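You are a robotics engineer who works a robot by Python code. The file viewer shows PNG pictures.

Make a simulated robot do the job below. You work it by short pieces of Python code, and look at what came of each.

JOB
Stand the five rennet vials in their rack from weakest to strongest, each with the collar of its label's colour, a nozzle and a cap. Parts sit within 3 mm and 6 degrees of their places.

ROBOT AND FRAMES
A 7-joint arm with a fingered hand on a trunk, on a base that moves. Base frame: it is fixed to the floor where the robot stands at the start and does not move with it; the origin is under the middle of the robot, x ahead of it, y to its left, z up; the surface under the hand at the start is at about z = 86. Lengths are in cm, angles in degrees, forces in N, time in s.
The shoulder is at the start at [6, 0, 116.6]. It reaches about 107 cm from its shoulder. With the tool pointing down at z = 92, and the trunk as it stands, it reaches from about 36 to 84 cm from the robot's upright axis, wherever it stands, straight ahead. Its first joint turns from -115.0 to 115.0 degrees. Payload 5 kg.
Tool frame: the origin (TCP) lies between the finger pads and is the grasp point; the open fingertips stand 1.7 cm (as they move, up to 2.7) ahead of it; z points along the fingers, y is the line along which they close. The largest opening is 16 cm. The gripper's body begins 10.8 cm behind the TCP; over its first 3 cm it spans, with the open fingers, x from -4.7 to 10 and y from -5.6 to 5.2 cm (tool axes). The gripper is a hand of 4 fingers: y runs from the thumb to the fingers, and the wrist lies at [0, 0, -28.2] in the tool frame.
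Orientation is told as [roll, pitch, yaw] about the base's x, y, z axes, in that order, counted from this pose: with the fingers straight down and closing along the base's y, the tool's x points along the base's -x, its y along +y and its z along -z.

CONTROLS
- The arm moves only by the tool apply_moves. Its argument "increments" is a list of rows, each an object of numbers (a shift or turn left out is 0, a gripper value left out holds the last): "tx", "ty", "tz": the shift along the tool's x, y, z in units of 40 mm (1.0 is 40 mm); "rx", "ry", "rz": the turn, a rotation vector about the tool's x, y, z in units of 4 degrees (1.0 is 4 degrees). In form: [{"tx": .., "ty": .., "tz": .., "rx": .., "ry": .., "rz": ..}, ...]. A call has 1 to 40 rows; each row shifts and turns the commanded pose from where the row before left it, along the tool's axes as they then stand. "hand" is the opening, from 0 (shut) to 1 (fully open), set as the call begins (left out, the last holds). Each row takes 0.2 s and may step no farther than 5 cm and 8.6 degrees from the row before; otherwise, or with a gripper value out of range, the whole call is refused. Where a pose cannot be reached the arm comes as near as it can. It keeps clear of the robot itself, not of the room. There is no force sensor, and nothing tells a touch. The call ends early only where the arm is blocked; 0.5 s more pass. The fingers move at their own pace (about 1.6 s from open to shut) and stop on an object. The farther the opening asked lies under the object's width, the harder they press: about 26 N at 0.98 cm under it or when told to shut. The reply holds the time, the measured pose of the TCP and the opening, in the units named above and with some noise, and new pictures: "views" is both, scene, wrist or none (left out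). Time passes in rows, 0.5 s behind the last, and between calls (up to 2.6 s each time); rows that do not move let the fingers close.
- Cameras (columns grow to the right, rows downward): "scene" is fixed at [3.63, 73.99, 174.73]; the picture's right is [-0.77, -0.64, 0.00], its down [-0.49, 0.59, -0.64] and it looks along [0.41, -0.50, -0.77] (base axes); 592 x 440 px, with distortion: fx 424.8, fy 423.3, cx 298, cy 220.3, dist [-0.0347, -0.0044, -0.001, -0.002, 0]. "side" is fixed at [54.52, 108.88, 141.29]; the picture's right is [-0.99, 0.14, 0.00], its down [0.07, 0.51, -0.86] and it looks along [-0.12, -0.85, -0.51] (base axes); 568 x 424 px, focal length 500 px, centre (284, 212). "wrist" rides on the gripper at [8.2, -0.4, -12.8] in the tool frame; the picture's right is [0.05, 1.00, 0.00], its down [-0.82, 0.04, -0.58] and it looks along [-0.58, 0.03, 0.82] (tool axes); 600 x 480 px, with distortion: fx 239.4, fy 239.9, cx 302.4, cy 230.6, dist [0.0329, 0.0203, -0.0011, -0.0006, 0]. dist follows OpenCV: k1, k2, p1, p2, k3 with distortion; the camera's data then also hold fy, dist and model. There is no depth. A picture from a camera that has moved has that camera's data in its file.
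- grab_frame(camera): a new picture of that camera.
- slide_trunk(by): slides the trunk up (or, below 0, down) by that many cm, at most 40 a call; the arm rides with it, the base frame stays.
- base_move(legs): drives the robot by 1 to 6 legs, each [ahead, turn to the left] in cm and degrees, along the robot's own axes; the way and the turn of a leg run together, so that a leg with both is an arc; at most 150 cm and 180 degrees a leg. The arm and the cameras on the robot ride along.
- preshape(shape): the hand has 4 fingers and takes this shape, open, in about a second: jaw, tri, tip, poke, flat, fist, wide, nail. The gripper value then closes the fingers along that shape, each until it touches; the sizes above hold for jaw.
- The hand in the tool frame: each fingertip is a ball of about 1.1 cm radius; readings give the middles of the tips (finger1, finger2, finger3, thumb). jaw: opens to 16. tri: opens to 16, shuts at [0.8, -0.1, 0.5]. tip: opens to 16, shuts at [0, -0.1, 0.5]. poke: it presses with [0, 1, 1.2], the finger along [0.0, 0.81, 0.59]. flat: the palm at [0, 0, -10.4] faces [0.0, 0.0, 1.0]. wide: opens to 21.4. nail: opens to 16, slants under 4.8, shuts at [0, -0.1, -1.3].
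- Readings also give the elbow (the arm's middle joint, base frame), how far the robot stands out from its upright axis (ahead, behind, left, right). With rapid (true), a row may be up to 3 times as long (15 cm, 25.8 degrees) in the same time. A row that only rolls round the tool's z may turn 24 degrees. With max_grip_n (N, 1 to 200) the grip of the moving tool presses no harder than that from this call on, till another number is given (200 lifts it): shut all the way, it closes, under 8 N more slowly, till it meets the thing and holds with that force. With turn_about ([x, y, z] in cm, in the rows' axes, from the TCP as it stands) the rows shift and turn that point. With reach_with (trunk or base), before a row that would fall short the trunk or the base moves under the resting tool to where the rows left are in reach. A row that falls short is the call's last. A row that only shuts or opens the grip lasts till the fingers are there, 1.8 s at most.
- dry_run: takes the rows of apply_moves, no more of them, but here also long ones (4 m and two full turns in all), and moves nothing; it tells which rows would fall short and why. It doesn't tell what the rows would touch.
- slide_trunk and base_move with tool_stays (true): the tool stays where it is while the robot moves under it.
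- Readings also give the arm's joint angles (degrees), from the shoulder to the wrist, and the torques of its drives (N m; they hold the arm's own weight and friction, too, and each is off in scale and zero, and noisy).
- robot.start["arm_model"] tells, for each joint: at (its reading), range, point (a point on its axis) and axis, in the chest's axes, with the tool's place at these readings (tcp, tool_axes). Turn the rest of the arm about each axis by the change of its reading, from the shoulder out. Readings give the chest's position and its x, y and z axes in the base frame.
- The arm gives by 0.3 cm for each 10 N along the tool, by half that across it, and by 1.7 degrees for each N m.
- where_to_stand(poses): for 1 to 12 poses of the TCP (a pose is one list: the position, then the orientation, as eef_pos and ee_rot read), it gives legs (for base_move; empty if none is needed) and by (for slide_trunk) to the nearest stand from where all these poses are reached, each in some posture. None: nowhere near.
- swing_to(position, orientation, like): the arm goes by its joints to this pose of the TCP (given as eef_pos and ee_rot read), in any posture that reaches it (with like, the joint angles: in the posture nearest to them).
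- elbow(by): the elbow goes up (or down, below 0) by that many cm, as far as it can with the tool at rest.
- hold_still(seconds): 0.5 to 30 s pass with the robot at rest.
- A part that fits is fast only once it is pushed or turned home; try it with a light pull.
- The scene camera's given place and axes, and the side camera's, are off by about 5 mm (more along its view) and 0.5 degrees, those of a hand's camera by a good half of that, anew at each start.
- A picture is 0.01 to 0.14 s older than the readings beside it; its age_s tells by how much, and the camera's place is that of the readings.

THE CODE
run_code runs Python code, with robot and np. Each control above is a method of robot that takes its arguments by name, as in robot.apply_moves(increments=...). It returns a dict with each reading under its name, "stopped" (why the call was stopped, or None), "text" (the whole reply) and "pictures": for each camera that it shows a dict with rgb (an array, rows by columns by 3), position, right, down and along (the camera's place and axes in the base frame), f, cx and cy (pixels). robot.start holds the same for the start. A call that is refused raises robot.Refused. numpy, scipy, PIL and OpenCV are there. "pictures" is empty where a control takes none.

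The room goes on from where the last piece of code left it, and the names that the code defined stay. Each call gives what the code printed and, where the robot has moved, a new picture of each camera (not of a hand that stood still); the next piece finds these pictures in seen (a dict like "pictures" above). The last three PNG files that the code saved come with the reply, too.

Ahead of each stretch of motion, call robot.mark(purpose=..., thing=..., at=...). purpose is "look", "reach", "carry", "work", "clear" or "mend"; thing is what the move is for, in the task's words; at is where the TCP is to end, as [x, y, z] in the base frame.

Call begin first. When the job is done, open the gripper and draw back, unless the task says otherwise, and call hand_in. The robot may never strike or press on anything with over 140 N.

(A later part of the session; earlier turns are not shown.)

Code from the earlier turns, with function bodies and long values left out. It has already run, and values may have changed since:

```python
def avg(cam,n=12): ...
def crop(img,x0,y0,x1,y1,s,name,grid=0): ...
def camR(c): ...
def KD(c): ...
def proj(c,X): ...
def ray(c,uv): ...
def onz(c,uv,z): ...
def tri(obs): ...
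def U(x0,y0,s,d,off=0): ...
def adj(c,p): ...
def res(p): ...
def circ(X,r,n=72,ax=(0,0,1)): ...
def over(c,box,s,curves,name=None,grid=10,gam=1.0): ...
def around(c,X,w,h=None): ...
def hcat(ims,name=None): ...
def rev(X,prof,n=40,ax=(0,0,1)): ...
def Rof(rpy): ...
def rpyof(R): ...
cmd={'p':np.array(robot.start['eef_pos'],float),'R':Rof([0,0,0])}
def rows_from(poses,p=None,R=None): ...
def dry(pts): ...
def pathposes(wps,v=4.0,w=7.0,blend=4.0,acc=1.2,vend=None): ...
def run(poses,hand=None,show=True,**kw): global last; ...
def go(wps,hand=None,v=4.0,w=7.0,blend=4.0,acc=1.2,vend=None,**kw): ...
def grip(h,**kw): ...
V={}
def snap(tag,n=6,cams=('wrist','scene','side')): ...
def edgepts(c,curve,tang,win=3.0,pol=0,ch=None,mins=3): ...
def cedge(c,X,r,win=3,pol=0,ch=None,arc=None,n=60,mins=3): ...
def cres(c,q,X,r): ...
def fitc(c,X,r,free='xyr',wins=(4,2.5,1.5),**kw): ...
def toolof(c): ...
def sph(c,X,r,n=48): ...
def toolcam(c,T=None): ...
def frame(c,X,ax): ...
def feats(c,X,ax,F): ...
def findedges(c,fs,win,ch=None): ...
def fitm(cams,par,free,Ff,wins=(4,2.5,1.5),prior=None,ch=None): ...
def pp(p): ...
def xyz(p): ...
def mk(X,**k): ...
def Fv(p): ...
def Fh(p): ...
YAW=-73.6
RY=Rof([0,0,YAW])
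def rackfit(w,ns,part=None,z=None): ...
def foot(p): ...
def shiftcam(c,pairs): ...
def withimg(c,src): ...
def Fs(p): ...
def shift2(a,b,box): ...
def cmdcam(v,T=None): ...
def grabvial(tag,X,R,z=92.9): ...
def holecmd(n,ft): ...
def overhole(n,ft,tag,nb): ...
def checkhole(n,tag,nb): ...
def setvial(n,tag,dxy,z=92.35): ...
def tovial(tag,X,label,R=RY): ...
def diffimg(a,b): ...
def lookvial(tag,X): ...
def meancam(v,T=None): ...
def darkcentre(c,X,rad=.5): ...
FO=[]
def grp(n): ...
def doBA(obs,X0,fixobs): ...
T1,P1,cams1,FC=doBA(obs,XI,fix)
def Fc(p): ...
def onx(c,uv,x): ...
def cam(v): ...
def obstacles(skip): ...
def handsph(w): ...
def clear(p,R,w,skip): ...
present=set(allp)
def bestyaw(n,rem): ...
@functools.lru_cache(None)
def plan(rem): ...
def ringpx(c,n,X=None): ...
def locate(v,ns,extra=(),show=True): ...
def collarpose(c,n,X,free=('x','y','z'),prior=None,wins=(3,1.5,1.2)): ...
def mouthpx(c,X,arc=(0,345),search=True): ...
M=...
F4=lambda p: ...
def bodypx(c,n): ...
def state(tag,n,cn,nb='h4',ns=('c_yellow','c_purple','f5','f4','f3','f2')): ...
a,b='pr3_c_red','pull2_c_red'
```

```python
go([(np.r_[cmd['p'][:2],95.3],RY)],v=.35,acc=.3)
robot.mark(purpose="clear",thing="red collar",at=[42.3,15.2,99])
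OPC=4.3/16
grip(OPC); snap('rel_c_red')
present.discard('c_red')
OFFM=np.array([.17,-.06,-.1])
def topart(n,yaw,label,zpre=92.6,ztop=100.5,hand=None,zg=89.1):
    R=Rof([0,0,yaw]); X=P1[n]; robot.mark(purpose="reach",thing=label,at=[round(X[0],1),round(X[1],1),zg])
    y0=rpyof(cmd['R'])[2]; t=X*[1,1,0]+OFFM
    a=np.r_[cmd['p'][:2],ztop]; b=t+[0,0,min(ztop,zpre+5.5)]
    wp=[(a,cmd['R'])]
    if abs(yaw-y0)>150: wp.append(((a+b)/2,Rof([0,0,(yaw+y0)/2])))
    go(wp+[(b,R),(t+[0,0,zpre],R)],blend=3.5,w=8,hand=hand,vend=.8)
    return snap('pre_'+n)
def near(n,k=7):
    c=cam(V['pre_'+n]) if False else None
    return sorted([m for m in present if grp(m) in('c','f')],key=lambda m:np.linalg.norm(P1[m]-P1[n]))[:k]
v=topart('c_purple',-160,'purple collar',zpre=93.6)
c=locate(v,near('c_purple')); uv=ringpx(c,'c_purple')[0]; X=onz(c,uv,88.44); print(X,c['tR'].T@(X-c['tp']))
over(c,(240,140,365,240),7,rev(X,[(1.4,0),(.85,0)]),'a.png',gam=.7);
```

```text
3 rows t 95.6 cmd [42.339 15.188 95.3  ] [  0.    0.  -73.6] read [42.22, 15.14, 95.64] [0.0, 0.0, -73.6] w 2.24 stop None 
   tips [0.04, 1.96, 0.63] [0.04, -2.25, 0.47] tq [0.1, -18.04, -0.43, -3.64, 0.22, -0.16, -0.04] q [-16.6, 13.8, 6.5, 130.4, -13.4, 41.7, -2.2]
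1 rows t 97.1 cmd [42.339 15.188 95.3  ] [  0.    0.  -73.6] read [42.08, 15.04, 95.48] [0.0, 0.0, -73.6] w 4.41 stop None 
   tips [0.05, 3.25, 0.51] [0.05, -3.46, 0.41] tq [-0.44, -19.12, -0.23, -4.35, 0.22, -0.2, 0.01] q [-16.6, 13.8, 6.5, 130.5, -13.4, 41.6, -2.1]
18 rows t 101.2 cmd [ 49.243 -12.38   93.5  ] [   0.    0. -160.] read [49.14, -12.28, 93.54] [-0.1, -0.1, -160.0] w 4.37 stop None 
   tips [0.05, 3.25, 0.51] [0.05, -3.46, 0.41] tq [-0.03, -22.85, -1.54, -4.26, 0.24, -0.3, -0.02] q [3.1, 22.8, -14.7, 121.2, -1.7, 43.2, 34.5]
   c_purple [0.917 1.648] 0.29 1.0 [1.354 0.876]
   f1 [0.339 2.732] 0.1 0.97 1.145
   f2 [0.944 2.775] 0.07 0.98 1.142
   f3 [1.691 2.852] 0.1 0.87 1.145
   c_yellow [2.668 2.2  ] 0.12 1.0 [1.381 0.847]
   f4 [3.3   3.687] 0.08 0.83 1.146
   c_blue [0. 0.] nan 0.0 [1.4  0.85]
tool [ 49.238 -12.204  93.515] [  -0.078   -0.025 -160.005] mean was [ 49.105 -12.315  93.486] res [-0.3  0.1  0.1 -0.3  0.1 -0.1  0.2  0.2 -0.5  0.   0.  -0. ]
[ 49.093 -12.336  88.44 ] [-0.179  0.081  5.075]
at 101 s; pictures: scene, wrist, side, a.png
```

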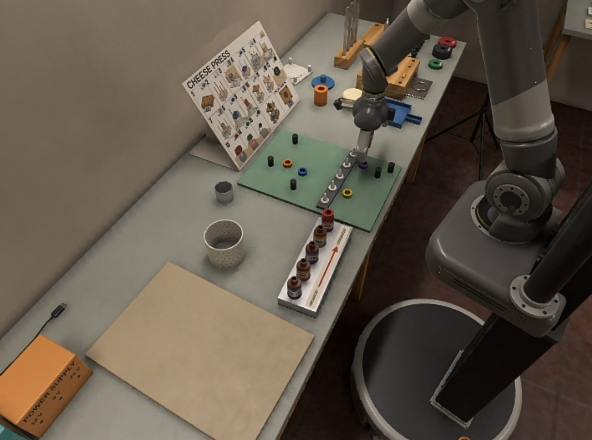

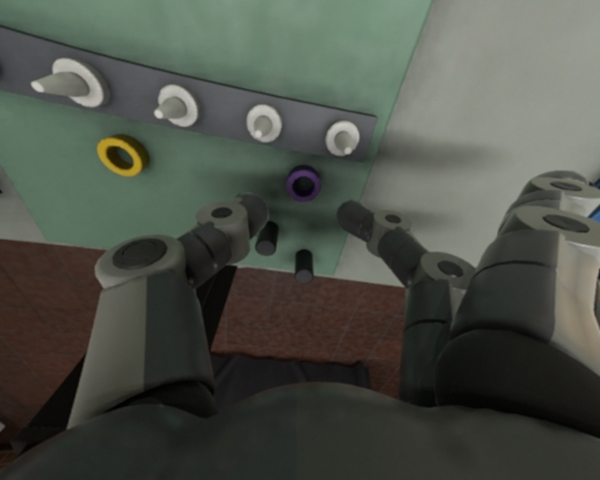

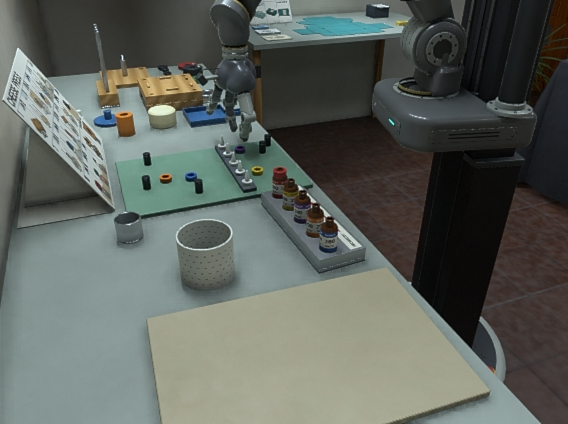

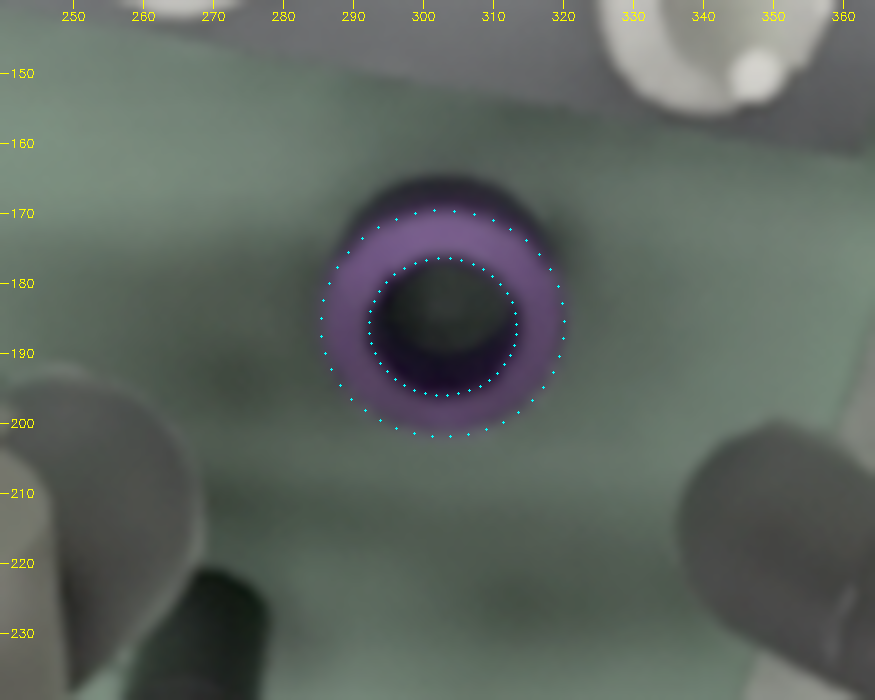

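```python
PIN=np.array([.04,-.03,0])
def grabcollar(n,c,X):
    R=cmd['R']; tgt=cmd['p']+(np.r_[X[:2],89.1]-R@PIN-c['tp'])
    go([(tgt+[0,0,1.8],R),(tgt,R)],v=1.8,acc=.7,vend=.35,blend=1.2)
    v=snap('at_'+n);c=locate(v,near(n),show=False); X=onz(c,ringpx(c,n)[0],88.44); d=c['tR'].T@(X-c['tp']); print('collar in tool',d)
    e=d-PIN-[0,0,.64]
    if np.abs(e[:2]).max()>.5: print('far off'); return None
    if abs(e[0])>.15 or abs(e[1])>.25 or e[2]>.09: go([(cmd['p']+R@(e*[1,1,1]),R)],v=.5,acc=.5)
    run([(cmd['p'],R)]*6,hand=0,max_grip_n=11)
    v=snap('grip_'+n);c=locate(v,[m for m in near(n) if m!=n],show=False)
    p,cv=collarpose(c,n,X,('x','y'),wins=(3,1.5,1.2)); d=c['tR'].T@(xyz(p)-c['tp']); print(pp(p),d)
    hcat([over(V['at_'+n]['wrist'],(250,170,355,250),6,[]),over(c,(250,170,355,250),6,cv[0],gam=.7)],'a.png')
    return d
d=grabcollar('c_purple',c,X)
```

```text
7 rows t 102.8 cmd [ 49.071 -12.554  89.085] [   0.    0. -160.] read [48.88, -12.57, 89.21] [-0.2, -0.1, -160.0] w 4.37 stop None 
   tips [0.05, 3.25, 0.51] [0.05, -3.46, 0.41] tq [0.11, -23.96, -1.81, -3.75, 0.26, -0.28, 0.03] q [4.9, 27.8, -13.1, 122.0, 2.5, 36.5, 33.9]
tool [ 49.    -12.48   89.215] [  -0.149   -0.059 -160.032] mean was [ 48.896 -12.57   89.161] res [-0.5  0.2  0.1 -0.4  0.2 -0.1  0.4  0.2 -0.7 -0.1]
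collar in tool [ 0.143 -0.094  0.775]
2 rows t 103.2 cmd [ 49.146 -12.459  88.95 ] [   0.    0. -160.] read [48.81, -12.66, 89.08] [-0.2, 0.0, -160.0] w 4.37 stop None 
   tips [0.05, 3.25, 0.51] [0.05, -3.46, 0.41] tq [-0.06, -24.07, -1.6, -3.67, 0.22, -0.29, 0.02] q [5.0, 28.0, -13.0, 122.0, 2.6, 36.3, 33.9]
6 rows t 106.1 cmd [ 49.146 -12.459  88.95 ] [   0.    0. -160.] read [48.98, -12.44, 89.09] [-0.1, 0.0, -160.0] w 2.25 stop None 
   tips [0.04, 2.16, 0.62] [0.0, -2.32, 0.42] tq [-0.52, -24.14, -1.84, -3.54, 0.17, -0.2, -0.01] q [4.9, 28.0, -13.0, 121.9, 2.6, 36.4, 34.0]
tool [ 49.104 -12.416  89.081] [  -0.103    0.028 -160.001] mean was [ 48.995 -12.428  89.008] res [ 0.  -0.3  0.1 -0.   0.3  0.2 -0.8 -0. ]
x=49.103 y=-12.392 z=88.440 res=0.363 n=48.000 [ 0.006 -0.021  0.641]
at 106 s; pictures: scene, wrist, side, a.png
```

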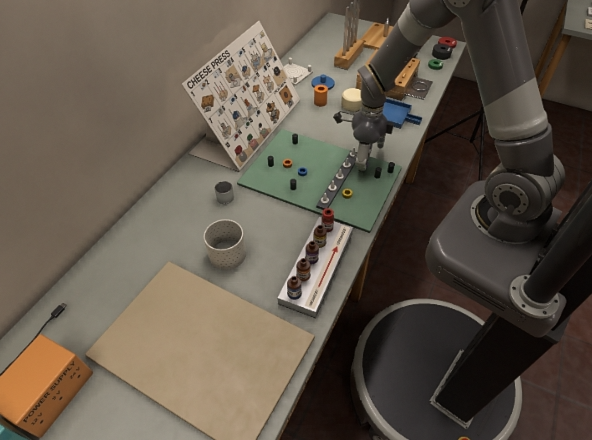

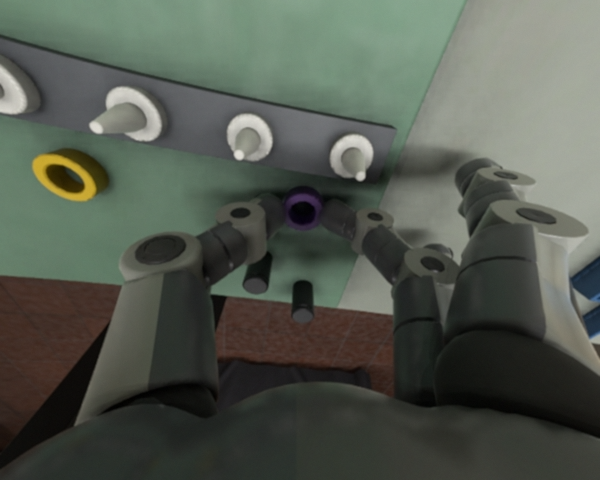

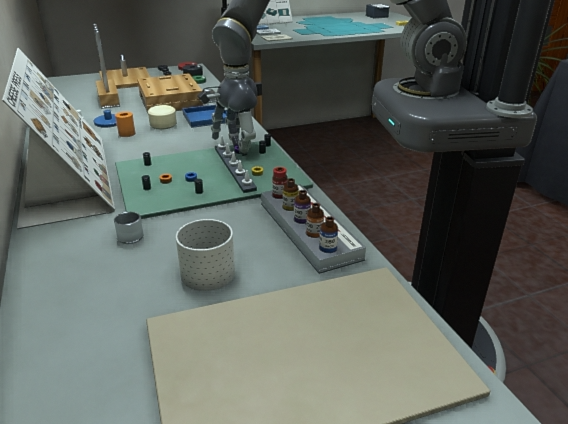

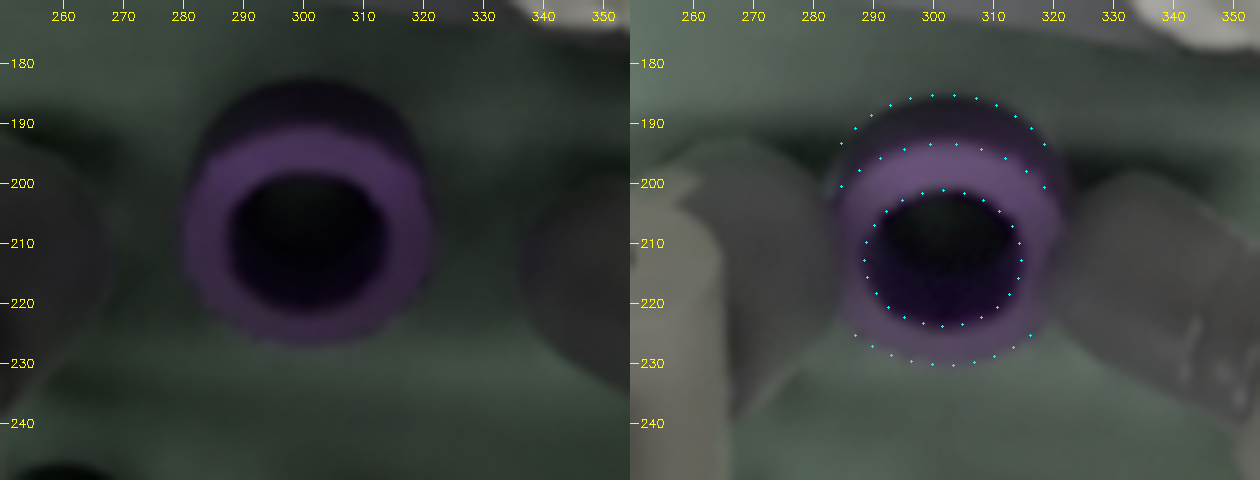

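```python
HS=['h1','h2','h3','h4','h5']; done={h:[] for h in HS}; done['h5']=['collar']; COL={'h1':'blue','h2':'orange','h3':'purple','h4':'yellow','h5':'red'}
OFFR=np.array([.11,-.02,-.1])
def locrack(v,n,show=False):
    c=meancam(v,T1); i=HS.index(n); ex=[]
    if i>0:
        e,p,cv=bodypx(c,HS[i-1]); 
        if show: print('  body',HS[i-1],pp(p))
        if p['res']<.3 and abs(p['R']-1.59)<.06: ex.append(e)
    for m in HS[i+1:i+3]:
        if 'nozzle' in done[m] or proj(c,M[m])[0][1]>374 or proj(c,M[m])[0][1]<240: continue
        p,cv=mouthpx(c,M[m])
        if show: print('  mouth',m,pp(p))
        if p['res']<.25 and p['n']>24 and np.linalg.norm(xyz(p)-M[m])<.35: ex.append((M[m],proj(c,xyz(p))[0]))
    ns=[m for m in present if grp(m) in('c','f') and 10<proj(c,P1[m])[0][1]<368]
    return locate(v,ns,extra=ex,show=False)
def Fown(p): return [('l',1.59,-3.2,1.59,-2.1,1,8,0),('l',1.59,-3.2,1.59,-2.1,-1,8,0),('c',1.59,p['zl'],-55,55,20,0),('c',1.59,p['zl2'],-55,55,20,0)]
def overvial(n,d,label,gap=.6,zb=1.2,ztop=100.3):
    t=M[n]-RY@(d+[0,0,zb+gap])+OFFR
    robot.mark(purpose="carry",thing=label,at=[round(t[0],1),round(t[1],1),round(t[2]-gap-1.2,1)])
    y0=rpyof(cmd['R'])[2]
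    go([(np.r_[cmd['p'][:2],ztop-1.],cmd['R']),(np.r_[t[:2],max(ztop,t[2]+2.5)],RY),(t,RY)],blend=[4,2.5],w=8,vend=.5)
def checkcollar(tag,n,cn):
    v=snap(tag); c=locrack(v,n,True); m=c['tR'].T@(M[n]-c['tp'])
    p,cv=collarpose(c,cn,c['tp']+c['tR']@d,('x','y'),wins=(2,1.2)); k=c['tR'].T@(xyz(p)-c['tp'])
    print('mouth in tool',m,'collar',k,round(p['res'],2),'diff',m-k-[0,0,1.2])
    hcat([over(c,(265,150,345,290),6,cv[0]+rev(M[n],[(.5,0),(.78,0),(1.59,-1.95)],24),gam=.6),over(withimg(FC['side'],v['side']),around(FC['side'],M[n]-[0,0,0],25,28),14,[],gam=.7)],'a.png')
    return m,k
present.discard('c_purple')
overvial('h3',d,"purple collar to the purple vial's neck")
m,k=checkcollar('nr_c_purple','h3','c_purple')
```

```text
20 rows t 110.6 cmd [39.292 25.58  97.591] [  0.    0.  -73.6] read [39.15, 25.55, 97.63] [-0.1, -0.1, -73.7] w 2.24 stop None 
   tips [0.04, 2.16, 0.62] [0.0, -2.32, 0.42] tq [-0.64, -19.27, -0.06, -4.58, 0.24, -0.26, 0.02] q [-26.8, 14.3, 11.8, 125.3, -16.8, 47.5, 12.9]
  body h2 x=37.634 y=30.907 z=95.250 R=1.588 res=0.112 n=40.000
  mouth h4 x=40.742 y=20.550 z=95.250 rb=0.491 res=0.090 n=31.000
  mouth h5 x=42.271 y=15.236 z=95.250 rb=0.507 res=0.059 n=31.000
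tool [39.187 25.484 97.589] [ -0.067  -0.055 -73.785] mean was [39.203 25.567 97.613] res [ 0.1  0.2 -0.  -0.1  0.1 -0.5 -0.   0.1 -0.1  0.   0.2 -0.  -0.   0.1 -0.7  0.1 -0.1  0.1]
mouth in tool [0.122 0.009 2.339] collar [ 0.016 -0.034  0.641] 0.49 diff [0.106 0.044 0.498]
at 111 s; pictures: scene, wrist, side, a.png
```

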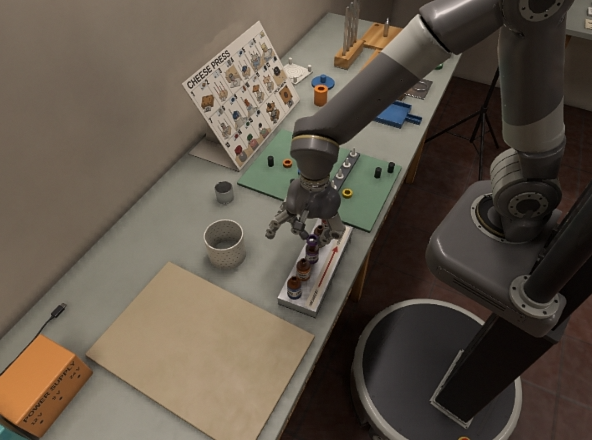

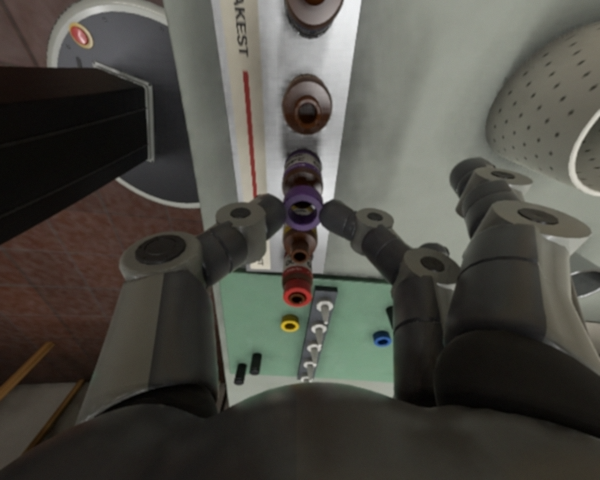

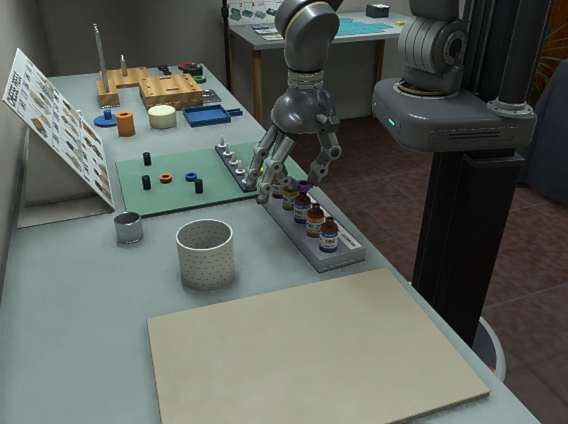

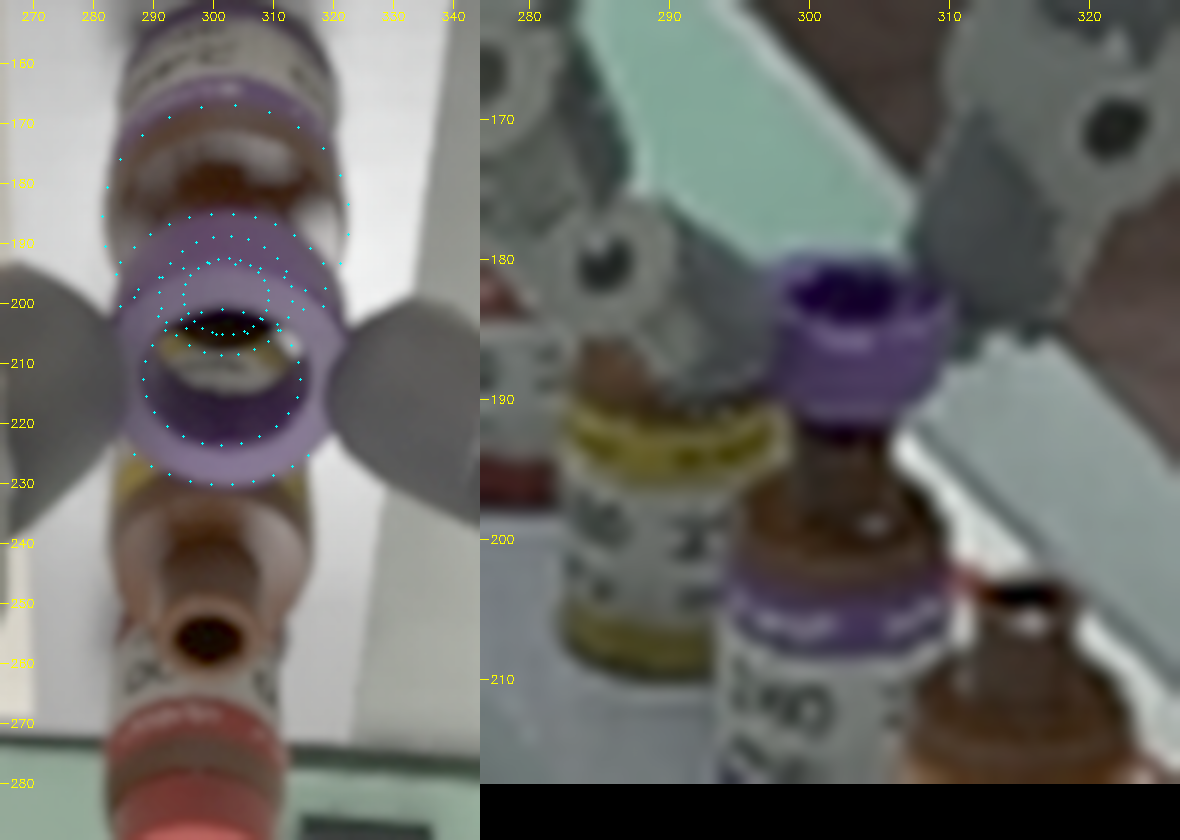

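```python
def setcollar(n,cn,dx,dy,gap):
    p1=cmd['p']+RY@[dx,dy,0]
    go([(p1+[0,0,-gap*.45],RY),(p1+[0,0,-(gap+1.5+.1)],RY)],v=.55,acc=.25,vend=.2,blend=.1)
    v=snap('on_'+cn); c=locrack(v,n); m=c['tR'].T@(M[n]-c['tp']); s=shift2(V['nr_'+cn]['wrist'],v['wrist'],(290,188,314,199))
    print('mouth in tool',m,'collar shift',s)
    hcat([over(c,(265,150,345,240),8,rev(M[n],[(.5,0)],24),gam=.7),over(withimg(FC['side'],v['side']),around(FC['side'],M[n]-[0,0,1],25,26),14,[],gam=.7)],'a.png')
    return m,s
m,s=setcollar('h3','c_purple',.09,.02,.5)
```

```text
7 rows t 112.3 cmd [39.286 25.672 95.491] [  0.    0.  -73.6] read [39.11, 25.69, 95.49] [-0.1, -0.1, -73.7] w 2.25 stop None 
   tips [0.04, 2.16, 0.62] [0.0, -2.32, 0.42] tq [-0.73, -19.68, -0.02, -4.14, 0.26, -0.22, -0.04] q [-27.3, 16.9, 11.5, 125.8, -16.7, 44.0, 14.9]
tool [39.18  25.648 95.513] [ -0.045  -0.032 -73.782] mean was [39.123 25.658 95.503] res [ 0.2 -0.   0.   0.2  0.  -0.6 -0.1  0.1 -0.1  0.   0.1  0.1 -0.6  0.3  0.1  0.1]
mouth in tool [-0.041 -0.033  0.263] collar shift (array([0.06, 0.51]), 0.97)
at 112 s; pictures: scene, wrist, side, a.png
```

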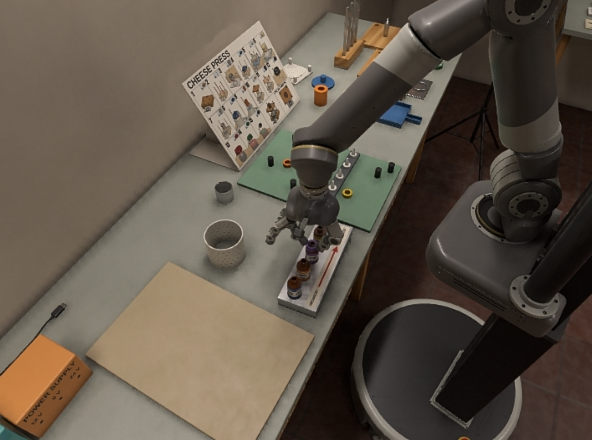

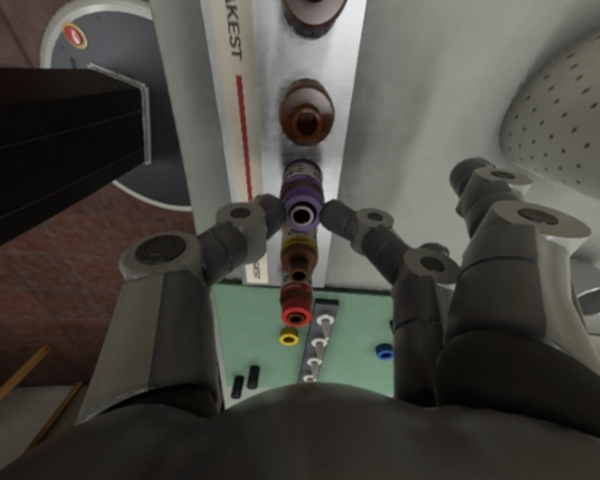

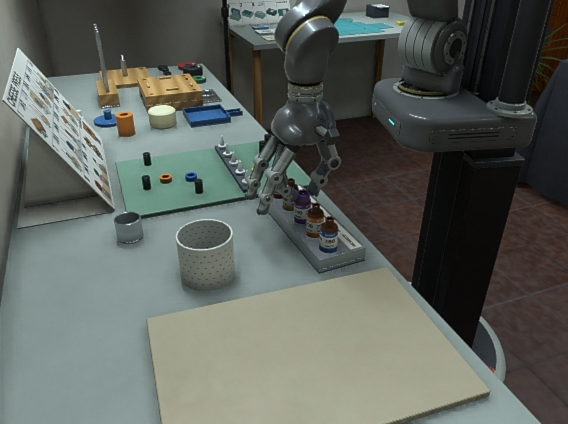

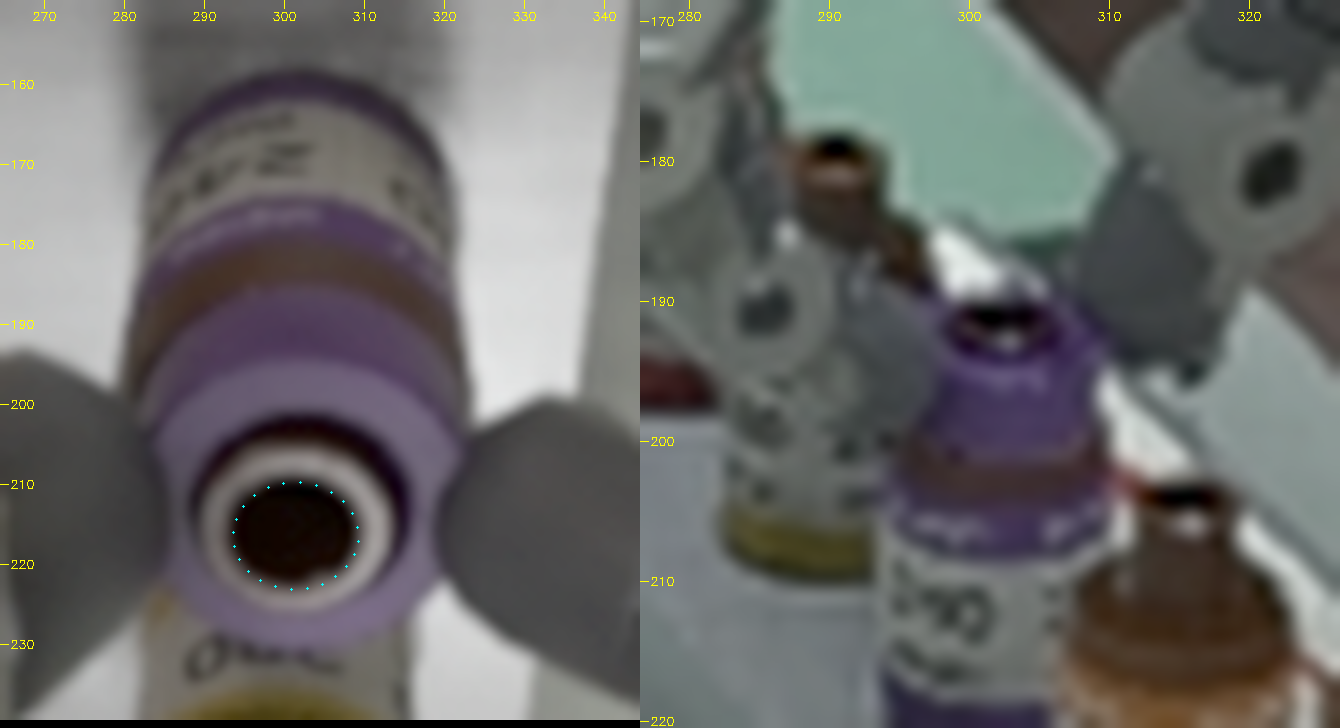

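```python
robot.mark(purpose="clear",thing="purple collar",at=[39.2,25.6,99])
OPC=3.9/16
grip(OPC); snap('rel_c_purple'); done['h3']=['collar']
v=topart('f3',YAW,'nozzle',zpre=94.2,ztop=100,hand=3.4/16,zg=90.7)
c=locate(v,near('f3')); 
def Fn(p): return [('c',1.15,0,-105,105,24,-1),('c',p.get('rt',.25),2.57,0,340,16,-1)]
def nozpose(c,X,free=('x','y','ax','ay'),wins=(3,1.5,1.2),**k):
    p,cv,E=fitm(c,mk(X,rt=.25,**k),list(free)+['rt'],Fn,wins=wins); return p,cv
p,cv=nozpose(c,P1['f3']); X=xyz(p); print(pp(p),c['tR'].T@(X-c['tp']))
over(c,(255,150,350,240),9,cv[0],'a.png',gam=.8);
```

```text
1 rows t 113.8 cmd [39.286 25.672 95.491] [  0.    0.  -73.6] read [39.1, 25.82, 95.4] [-0.1, -0.1, -73.7] w 3.92 stop None 
   tips [-0.01, 2.96, 0.54] [0.04, -3.22, 0.32] tq [-0.37, -20.41, 0.22, -4.46, 0.2, -0.15, 0.0] q [-27.4, 16.9, 11.5, 125.9, -16.7, 43.8, 15.0]
14 rows t 117.0 cmd [51.353 -2.879 94.1  ] [  0.    0.  -73.6] read [51.16, -2.9, 94.14] [-0.1, -0.1, -73.7] w 3.28 stop None 
   tips [-0.05, 2.73, 0.68] [-0.05, -2.9, 0.37] tq [-0.28, -23.66, -0.48, -4.27, 0.3, -0.28, 0.04] q [2.8, 21.8, -1.1, 120.4, -10.8, 44.2, -31.9]
   f3 [-0.479 -0.254] 0.09 0.85 1.141
   f2 [-0.406 -0.08 ] 0.11 0.78 1.151
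   f4 [-0.688  0.115] 0.1 0.98 1.133
   c_yellow [-0.357  0.705] 0.14 1.0 [1.381 0.857]
   f1 [-0.262 -0.211] 0.1 0.87 1.157
   f5 [-1.223  0.982] 0.08 0.35 1.144
   c_blue [ 0.604 -0.877] 0.12 1.0 [1.375 0.857]
tool [51.226 -2.912 94.119] [ -0.088   0.005 -73.784] mean was [51.201 -2.918 94.116] res [ 0.2  0.2  0.2  0.   0.2 -0.2 -0.1 -0.7  0.1  0.2 -0.9  0.7]
x=51.166 y=-2.817 z=88.983 rt=0.185 ax=0.006 ay=0.000 res=0.064 n=40.000 [ 0.107 -0.023  5.136]
at 117 s; pictures: scene, wrist, side, a.png
```

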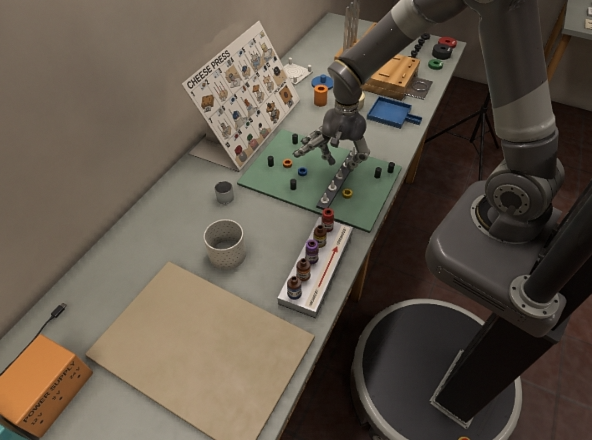

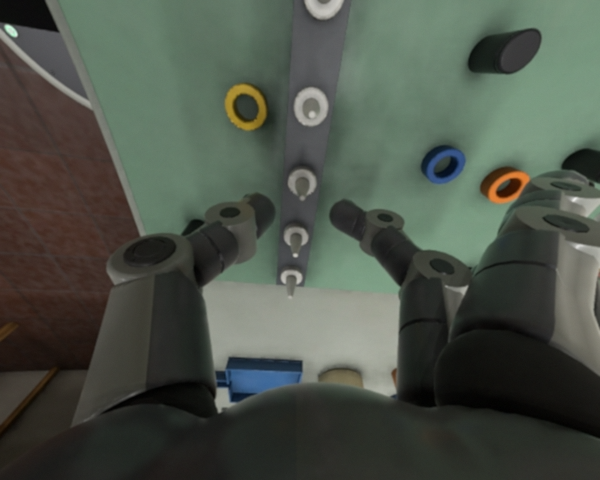

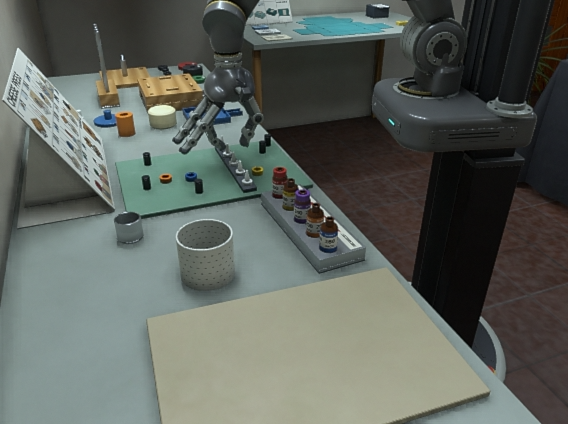

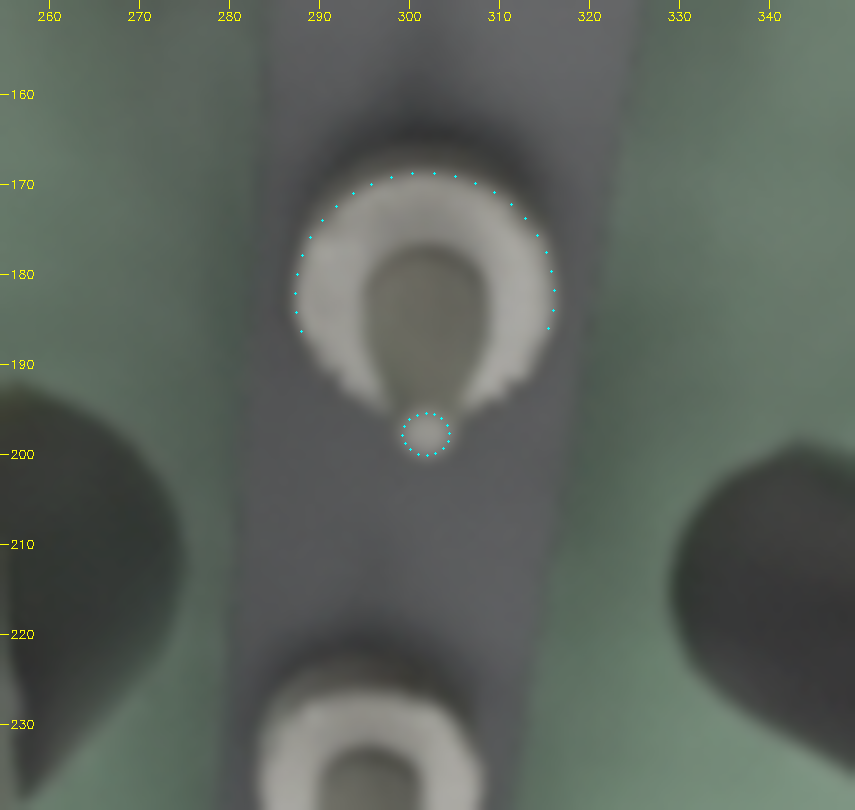

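```python
tc=toolcam(v['wrist'],T1)
dd=np.array([onz(tc,o[2],o[1][2])-o[1] for o in FO]); print('finger',dd[::2].mean(0),'thumb',dd[1::2].mean(0))
PIN=np.array([.0,-.02,0])
def downnoz(n,c,X):
    R=cmd['R']; tgt=cmd['p']+(np.r_[X[:2],90.72]-R@PIN-c['tp'])
    go([(tgt+[0,0,1.8],R),(tgt,R)],v=1.6,acc=.7,vend=.35,blend=1.2)
    v=snap('at_'+n);c=locate(v,near(n),show=False); p,cv=nozpose(c,P1[n]); d=c['tR'].T@(xyz(p)-c['tp']); print(pp(p),'flange in tool',d)
    over(c,(255,165,350,250),9,cv[0],'a.png',gam=.8); return c,d
c,d=downnoz('f3',c,X)
```

```text
finger [ 0.013  0.023 -0.   ] thumb [-0.017  0.055 -0.   ]
6 rows t 118.5 cmd [51.313 -2.778 90.701] [  0.    0.  -73.6] read [51.16, -2.84, 90.79] [-0.1, -0.1, -73.7] w 3.28 stop None 
   tips [-0.05, 2.73, 0.68] [-0.05, -2.9, 0.37] tq [-1.06, -24.22, -0.4, -4.14, 0.25, -0.29, 0.03] q [2.8, 25.7, -0.9, 121.1, -9.2, 38.6, -30.3]
tool [51.154 -2.815 90.692] [ -0.044  -0.005 -73.803] mean was [51.139 -2.816 90.711] res [ 0.   0.1  0.2  0.   0.3 -0.2 -0.1 -0.7  0.3  0.2 -1.3  0.7]
x=51.179 y=-2.812 z=88.983 rt=0.204 ax=-0.004 ay=0.003 res=0.137 n=40.000 flange in tool [-0.004  0.026  1.71 ]
at 119 s; pictures: scene, wrist, side, a.png
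```

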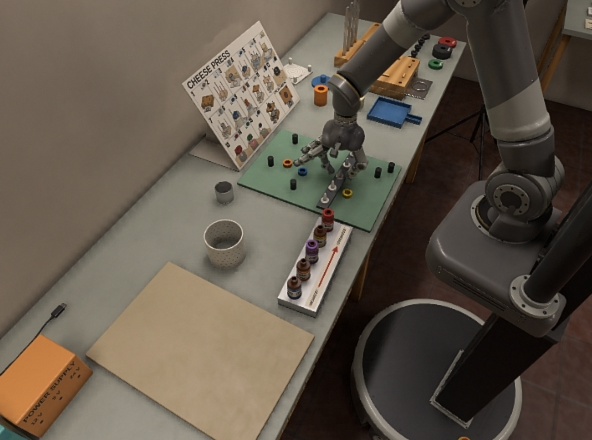

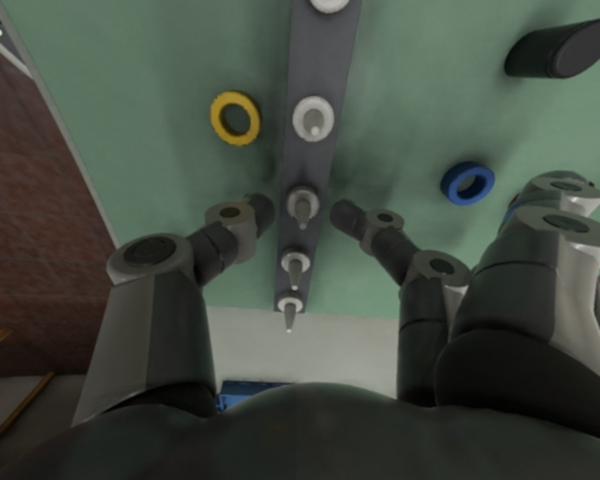

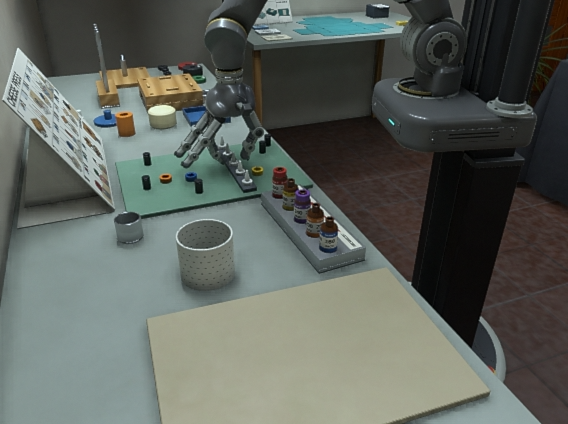

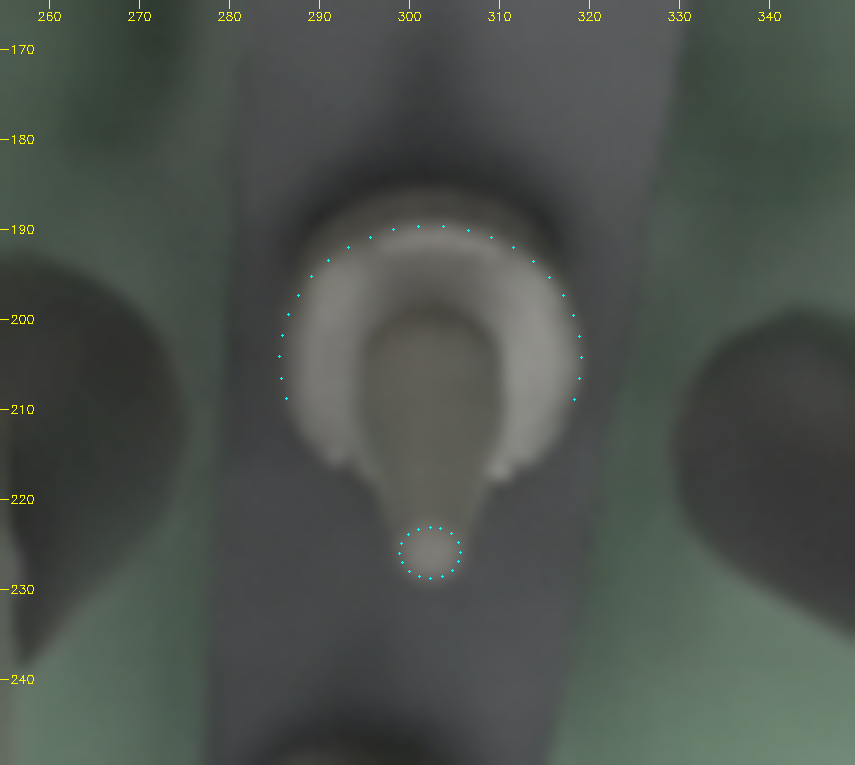

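```python
run([(cmd['p'],RY)]*3,hand=0,max_grip_n=6)
v=snap('grip_f3');c=locate(v,[m for m in near('f3') if m!='f3'],show=False)
def Fn(p): return [('c',1.15,0,-50,50,16,-1),('c',p.get('rt',.25),2.57,0,340,16,-1)]
p,cv=nozpose(c,P1['f3']); print(pp(p),'flange in tool',c['tR'].T@(xyz(p)-c['tp']),c['tR'].T@[p['ax'],p['ay'],1])
hcat([over(c,(265,170,340,245),10,cv[0],gam=.7),over(withimg(FC['side'],v['side']),around(FC['side'],P1['f3']+[0,0,1],25,26),14,[],gam=.7)],'a.png');
```

```text
3 rows t 120.5 cmd [51.313 -2.778 90.701] [  0.    0.  -73.6] read [51.18, -2.84, 90.81] [-0.1, -0.1, -73.7] w 0.41 stop None 
   tips [0.05, 1.3, 0.67] [-0.01, -1.64, 0.38] tq [-0.6, -24.21, -0.71, -3.76, 0.23, -0.13, 0.01] q [2.8, 25.7, -0.9, 121.1, -9.2, 38.6, -30.3]
tool [51.188 -2.802 90.706] [ -0.024  -0.012 -73.799] mean was [51.151 -2.816 90.726] res [ 0.2  0.1  0.3 -0.1 -0.  -0.7  0.3  0.2 -0.9  0.8]
x=51.131 y=-2.816 z=88.983 rt=0.204 ax=0.036 ay=-0.004 res=0.084 n=31.000 flange in tool [ 0.003 -0.058  1.723] [-0.015  0.033 -1.   ]
at 121 s; pictures: scene, wrist, side, a.png
```

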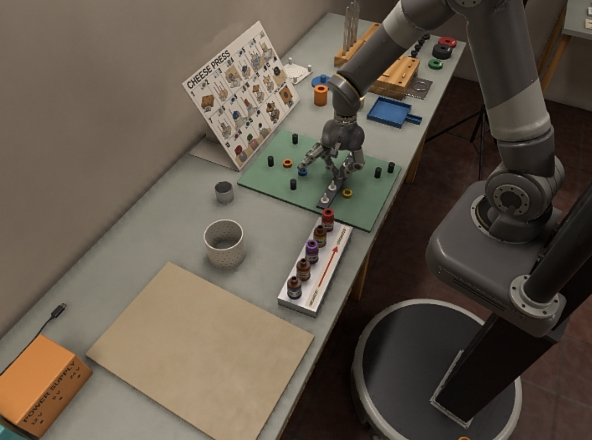

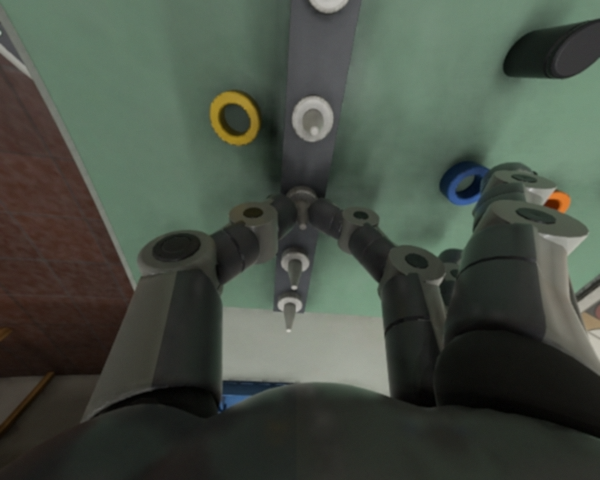

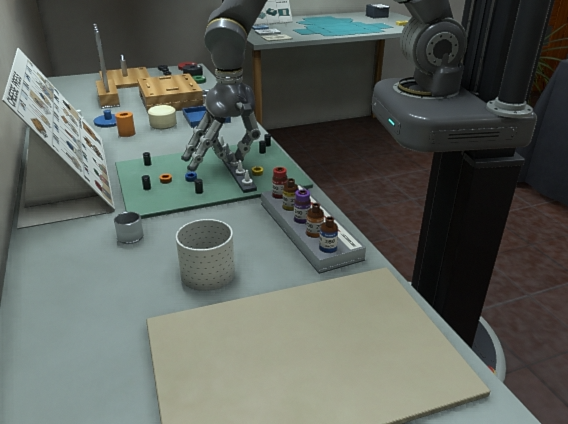

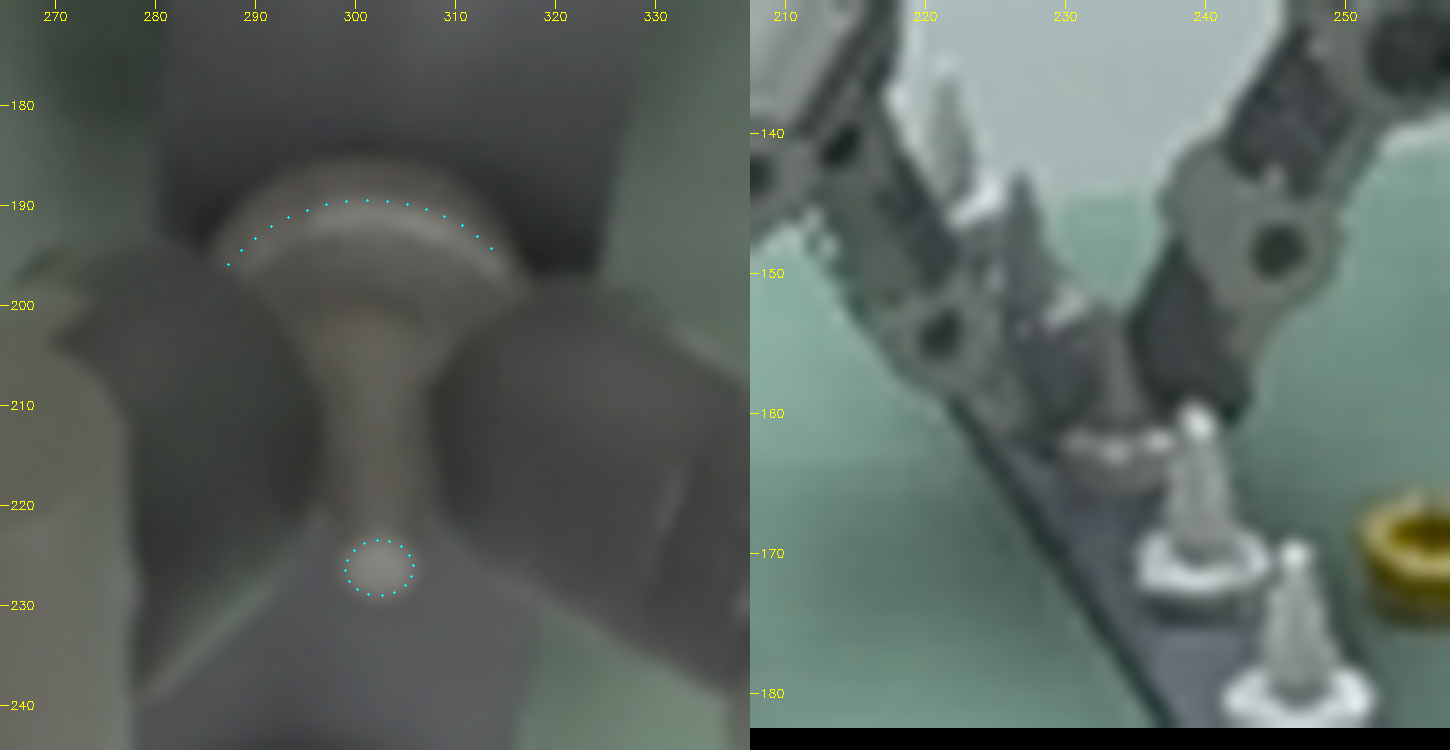

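```python
present.discard('f3')
robot.mark(purpose="carry",thing="nozzle to the red vial",at=[42.3,15.3,97.7])
t=M['h5']*[1,1,0]+RY@[0,.1,0]+OFFR+[0,0,101]
ps=[(cmd['p']+[0,0,z],RY) for z in(.3,.9,1.7)]
p0=cmd['p'].copy(); cmd['p']=ps[-1][0]
ps+=pathposes([(np.r_[p0[:2],101],RY),(t+[0,0,1.2],RY),(t,RY)],blend=[6,1.2],vend=.6); cmd['p']=p0
run(ps)
v=snap('ov_f3',n=12); c=locrack(v,'h5',True)
p,cv=nozpose(c,c['tp']+c['tR']@[0,-.06,1.72],wins=(2,1.5,1.2)); print(pp(p),'flange in tool',c['tR'].T@(xyz(p)-c['tp']),c['tR'].T@[p['ax'],p['ay'],1])
p5,cv5=mouthpx(c,M['h5'],(-100,100)); print(pp(p5),c['tR'].T@(xyz(p5)-c['tp']))
hcat([over(c,(270,160,335,240),10,cv[0]+cv5[0],gam=.7),over(withimg(FC['side'],v['side']),(260,135,300,185),16,[],gam=.7),over(withimg(FC['scene'],v['scene']),(315,185,345,225),18,[],gam=.7)],'a.png');
```

```text
15 rows t 124.0 cmd [ 42.432  15.258 100.9  ] [  0.    0.  -73.6] read [42.21, 15.15, 101.02] [-0.1, -0.1, -73.7] w 0.41 stop None 
   tips [0.05, 1.3, 0.67] [-0.01, -1.64, 0.38] tq [-0.73, -17.36, -0.33, -5.21, 0.29, -0.31, 0.04] q [-14.7, 7.5, 8.5, 128.1, -15.2, 52.0, -5.6]
  body h4 x=40.752 y=20.458 z=95.250 R=1.598 res=0.112 n=40.000
tool [ 42.28   15.239 100.932] [ -0.017   0.004 -73.741] mean was [ 42.329  15.216 100.963] res [ 0.1 -0.  -0.1 -0.2 -0.1 -0.1 -0.   0.1 -0.1 -0.1]
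x=42.383 y=15.265 z=99.212 rt=0.135 ax=-0.036 ay=0.029 res=0.260 n=23.000 flange in tool [-0.004  0.106  1.72 ] [ 0.038 -0.027 -1.   ]
x=42.232 y=15.156 z=95.250 rb=0.530 res=0.053 n=31.000 [-0.067 -0.068  5.682]
at 124 s; pictures: scene, wrist, side, a.png
```

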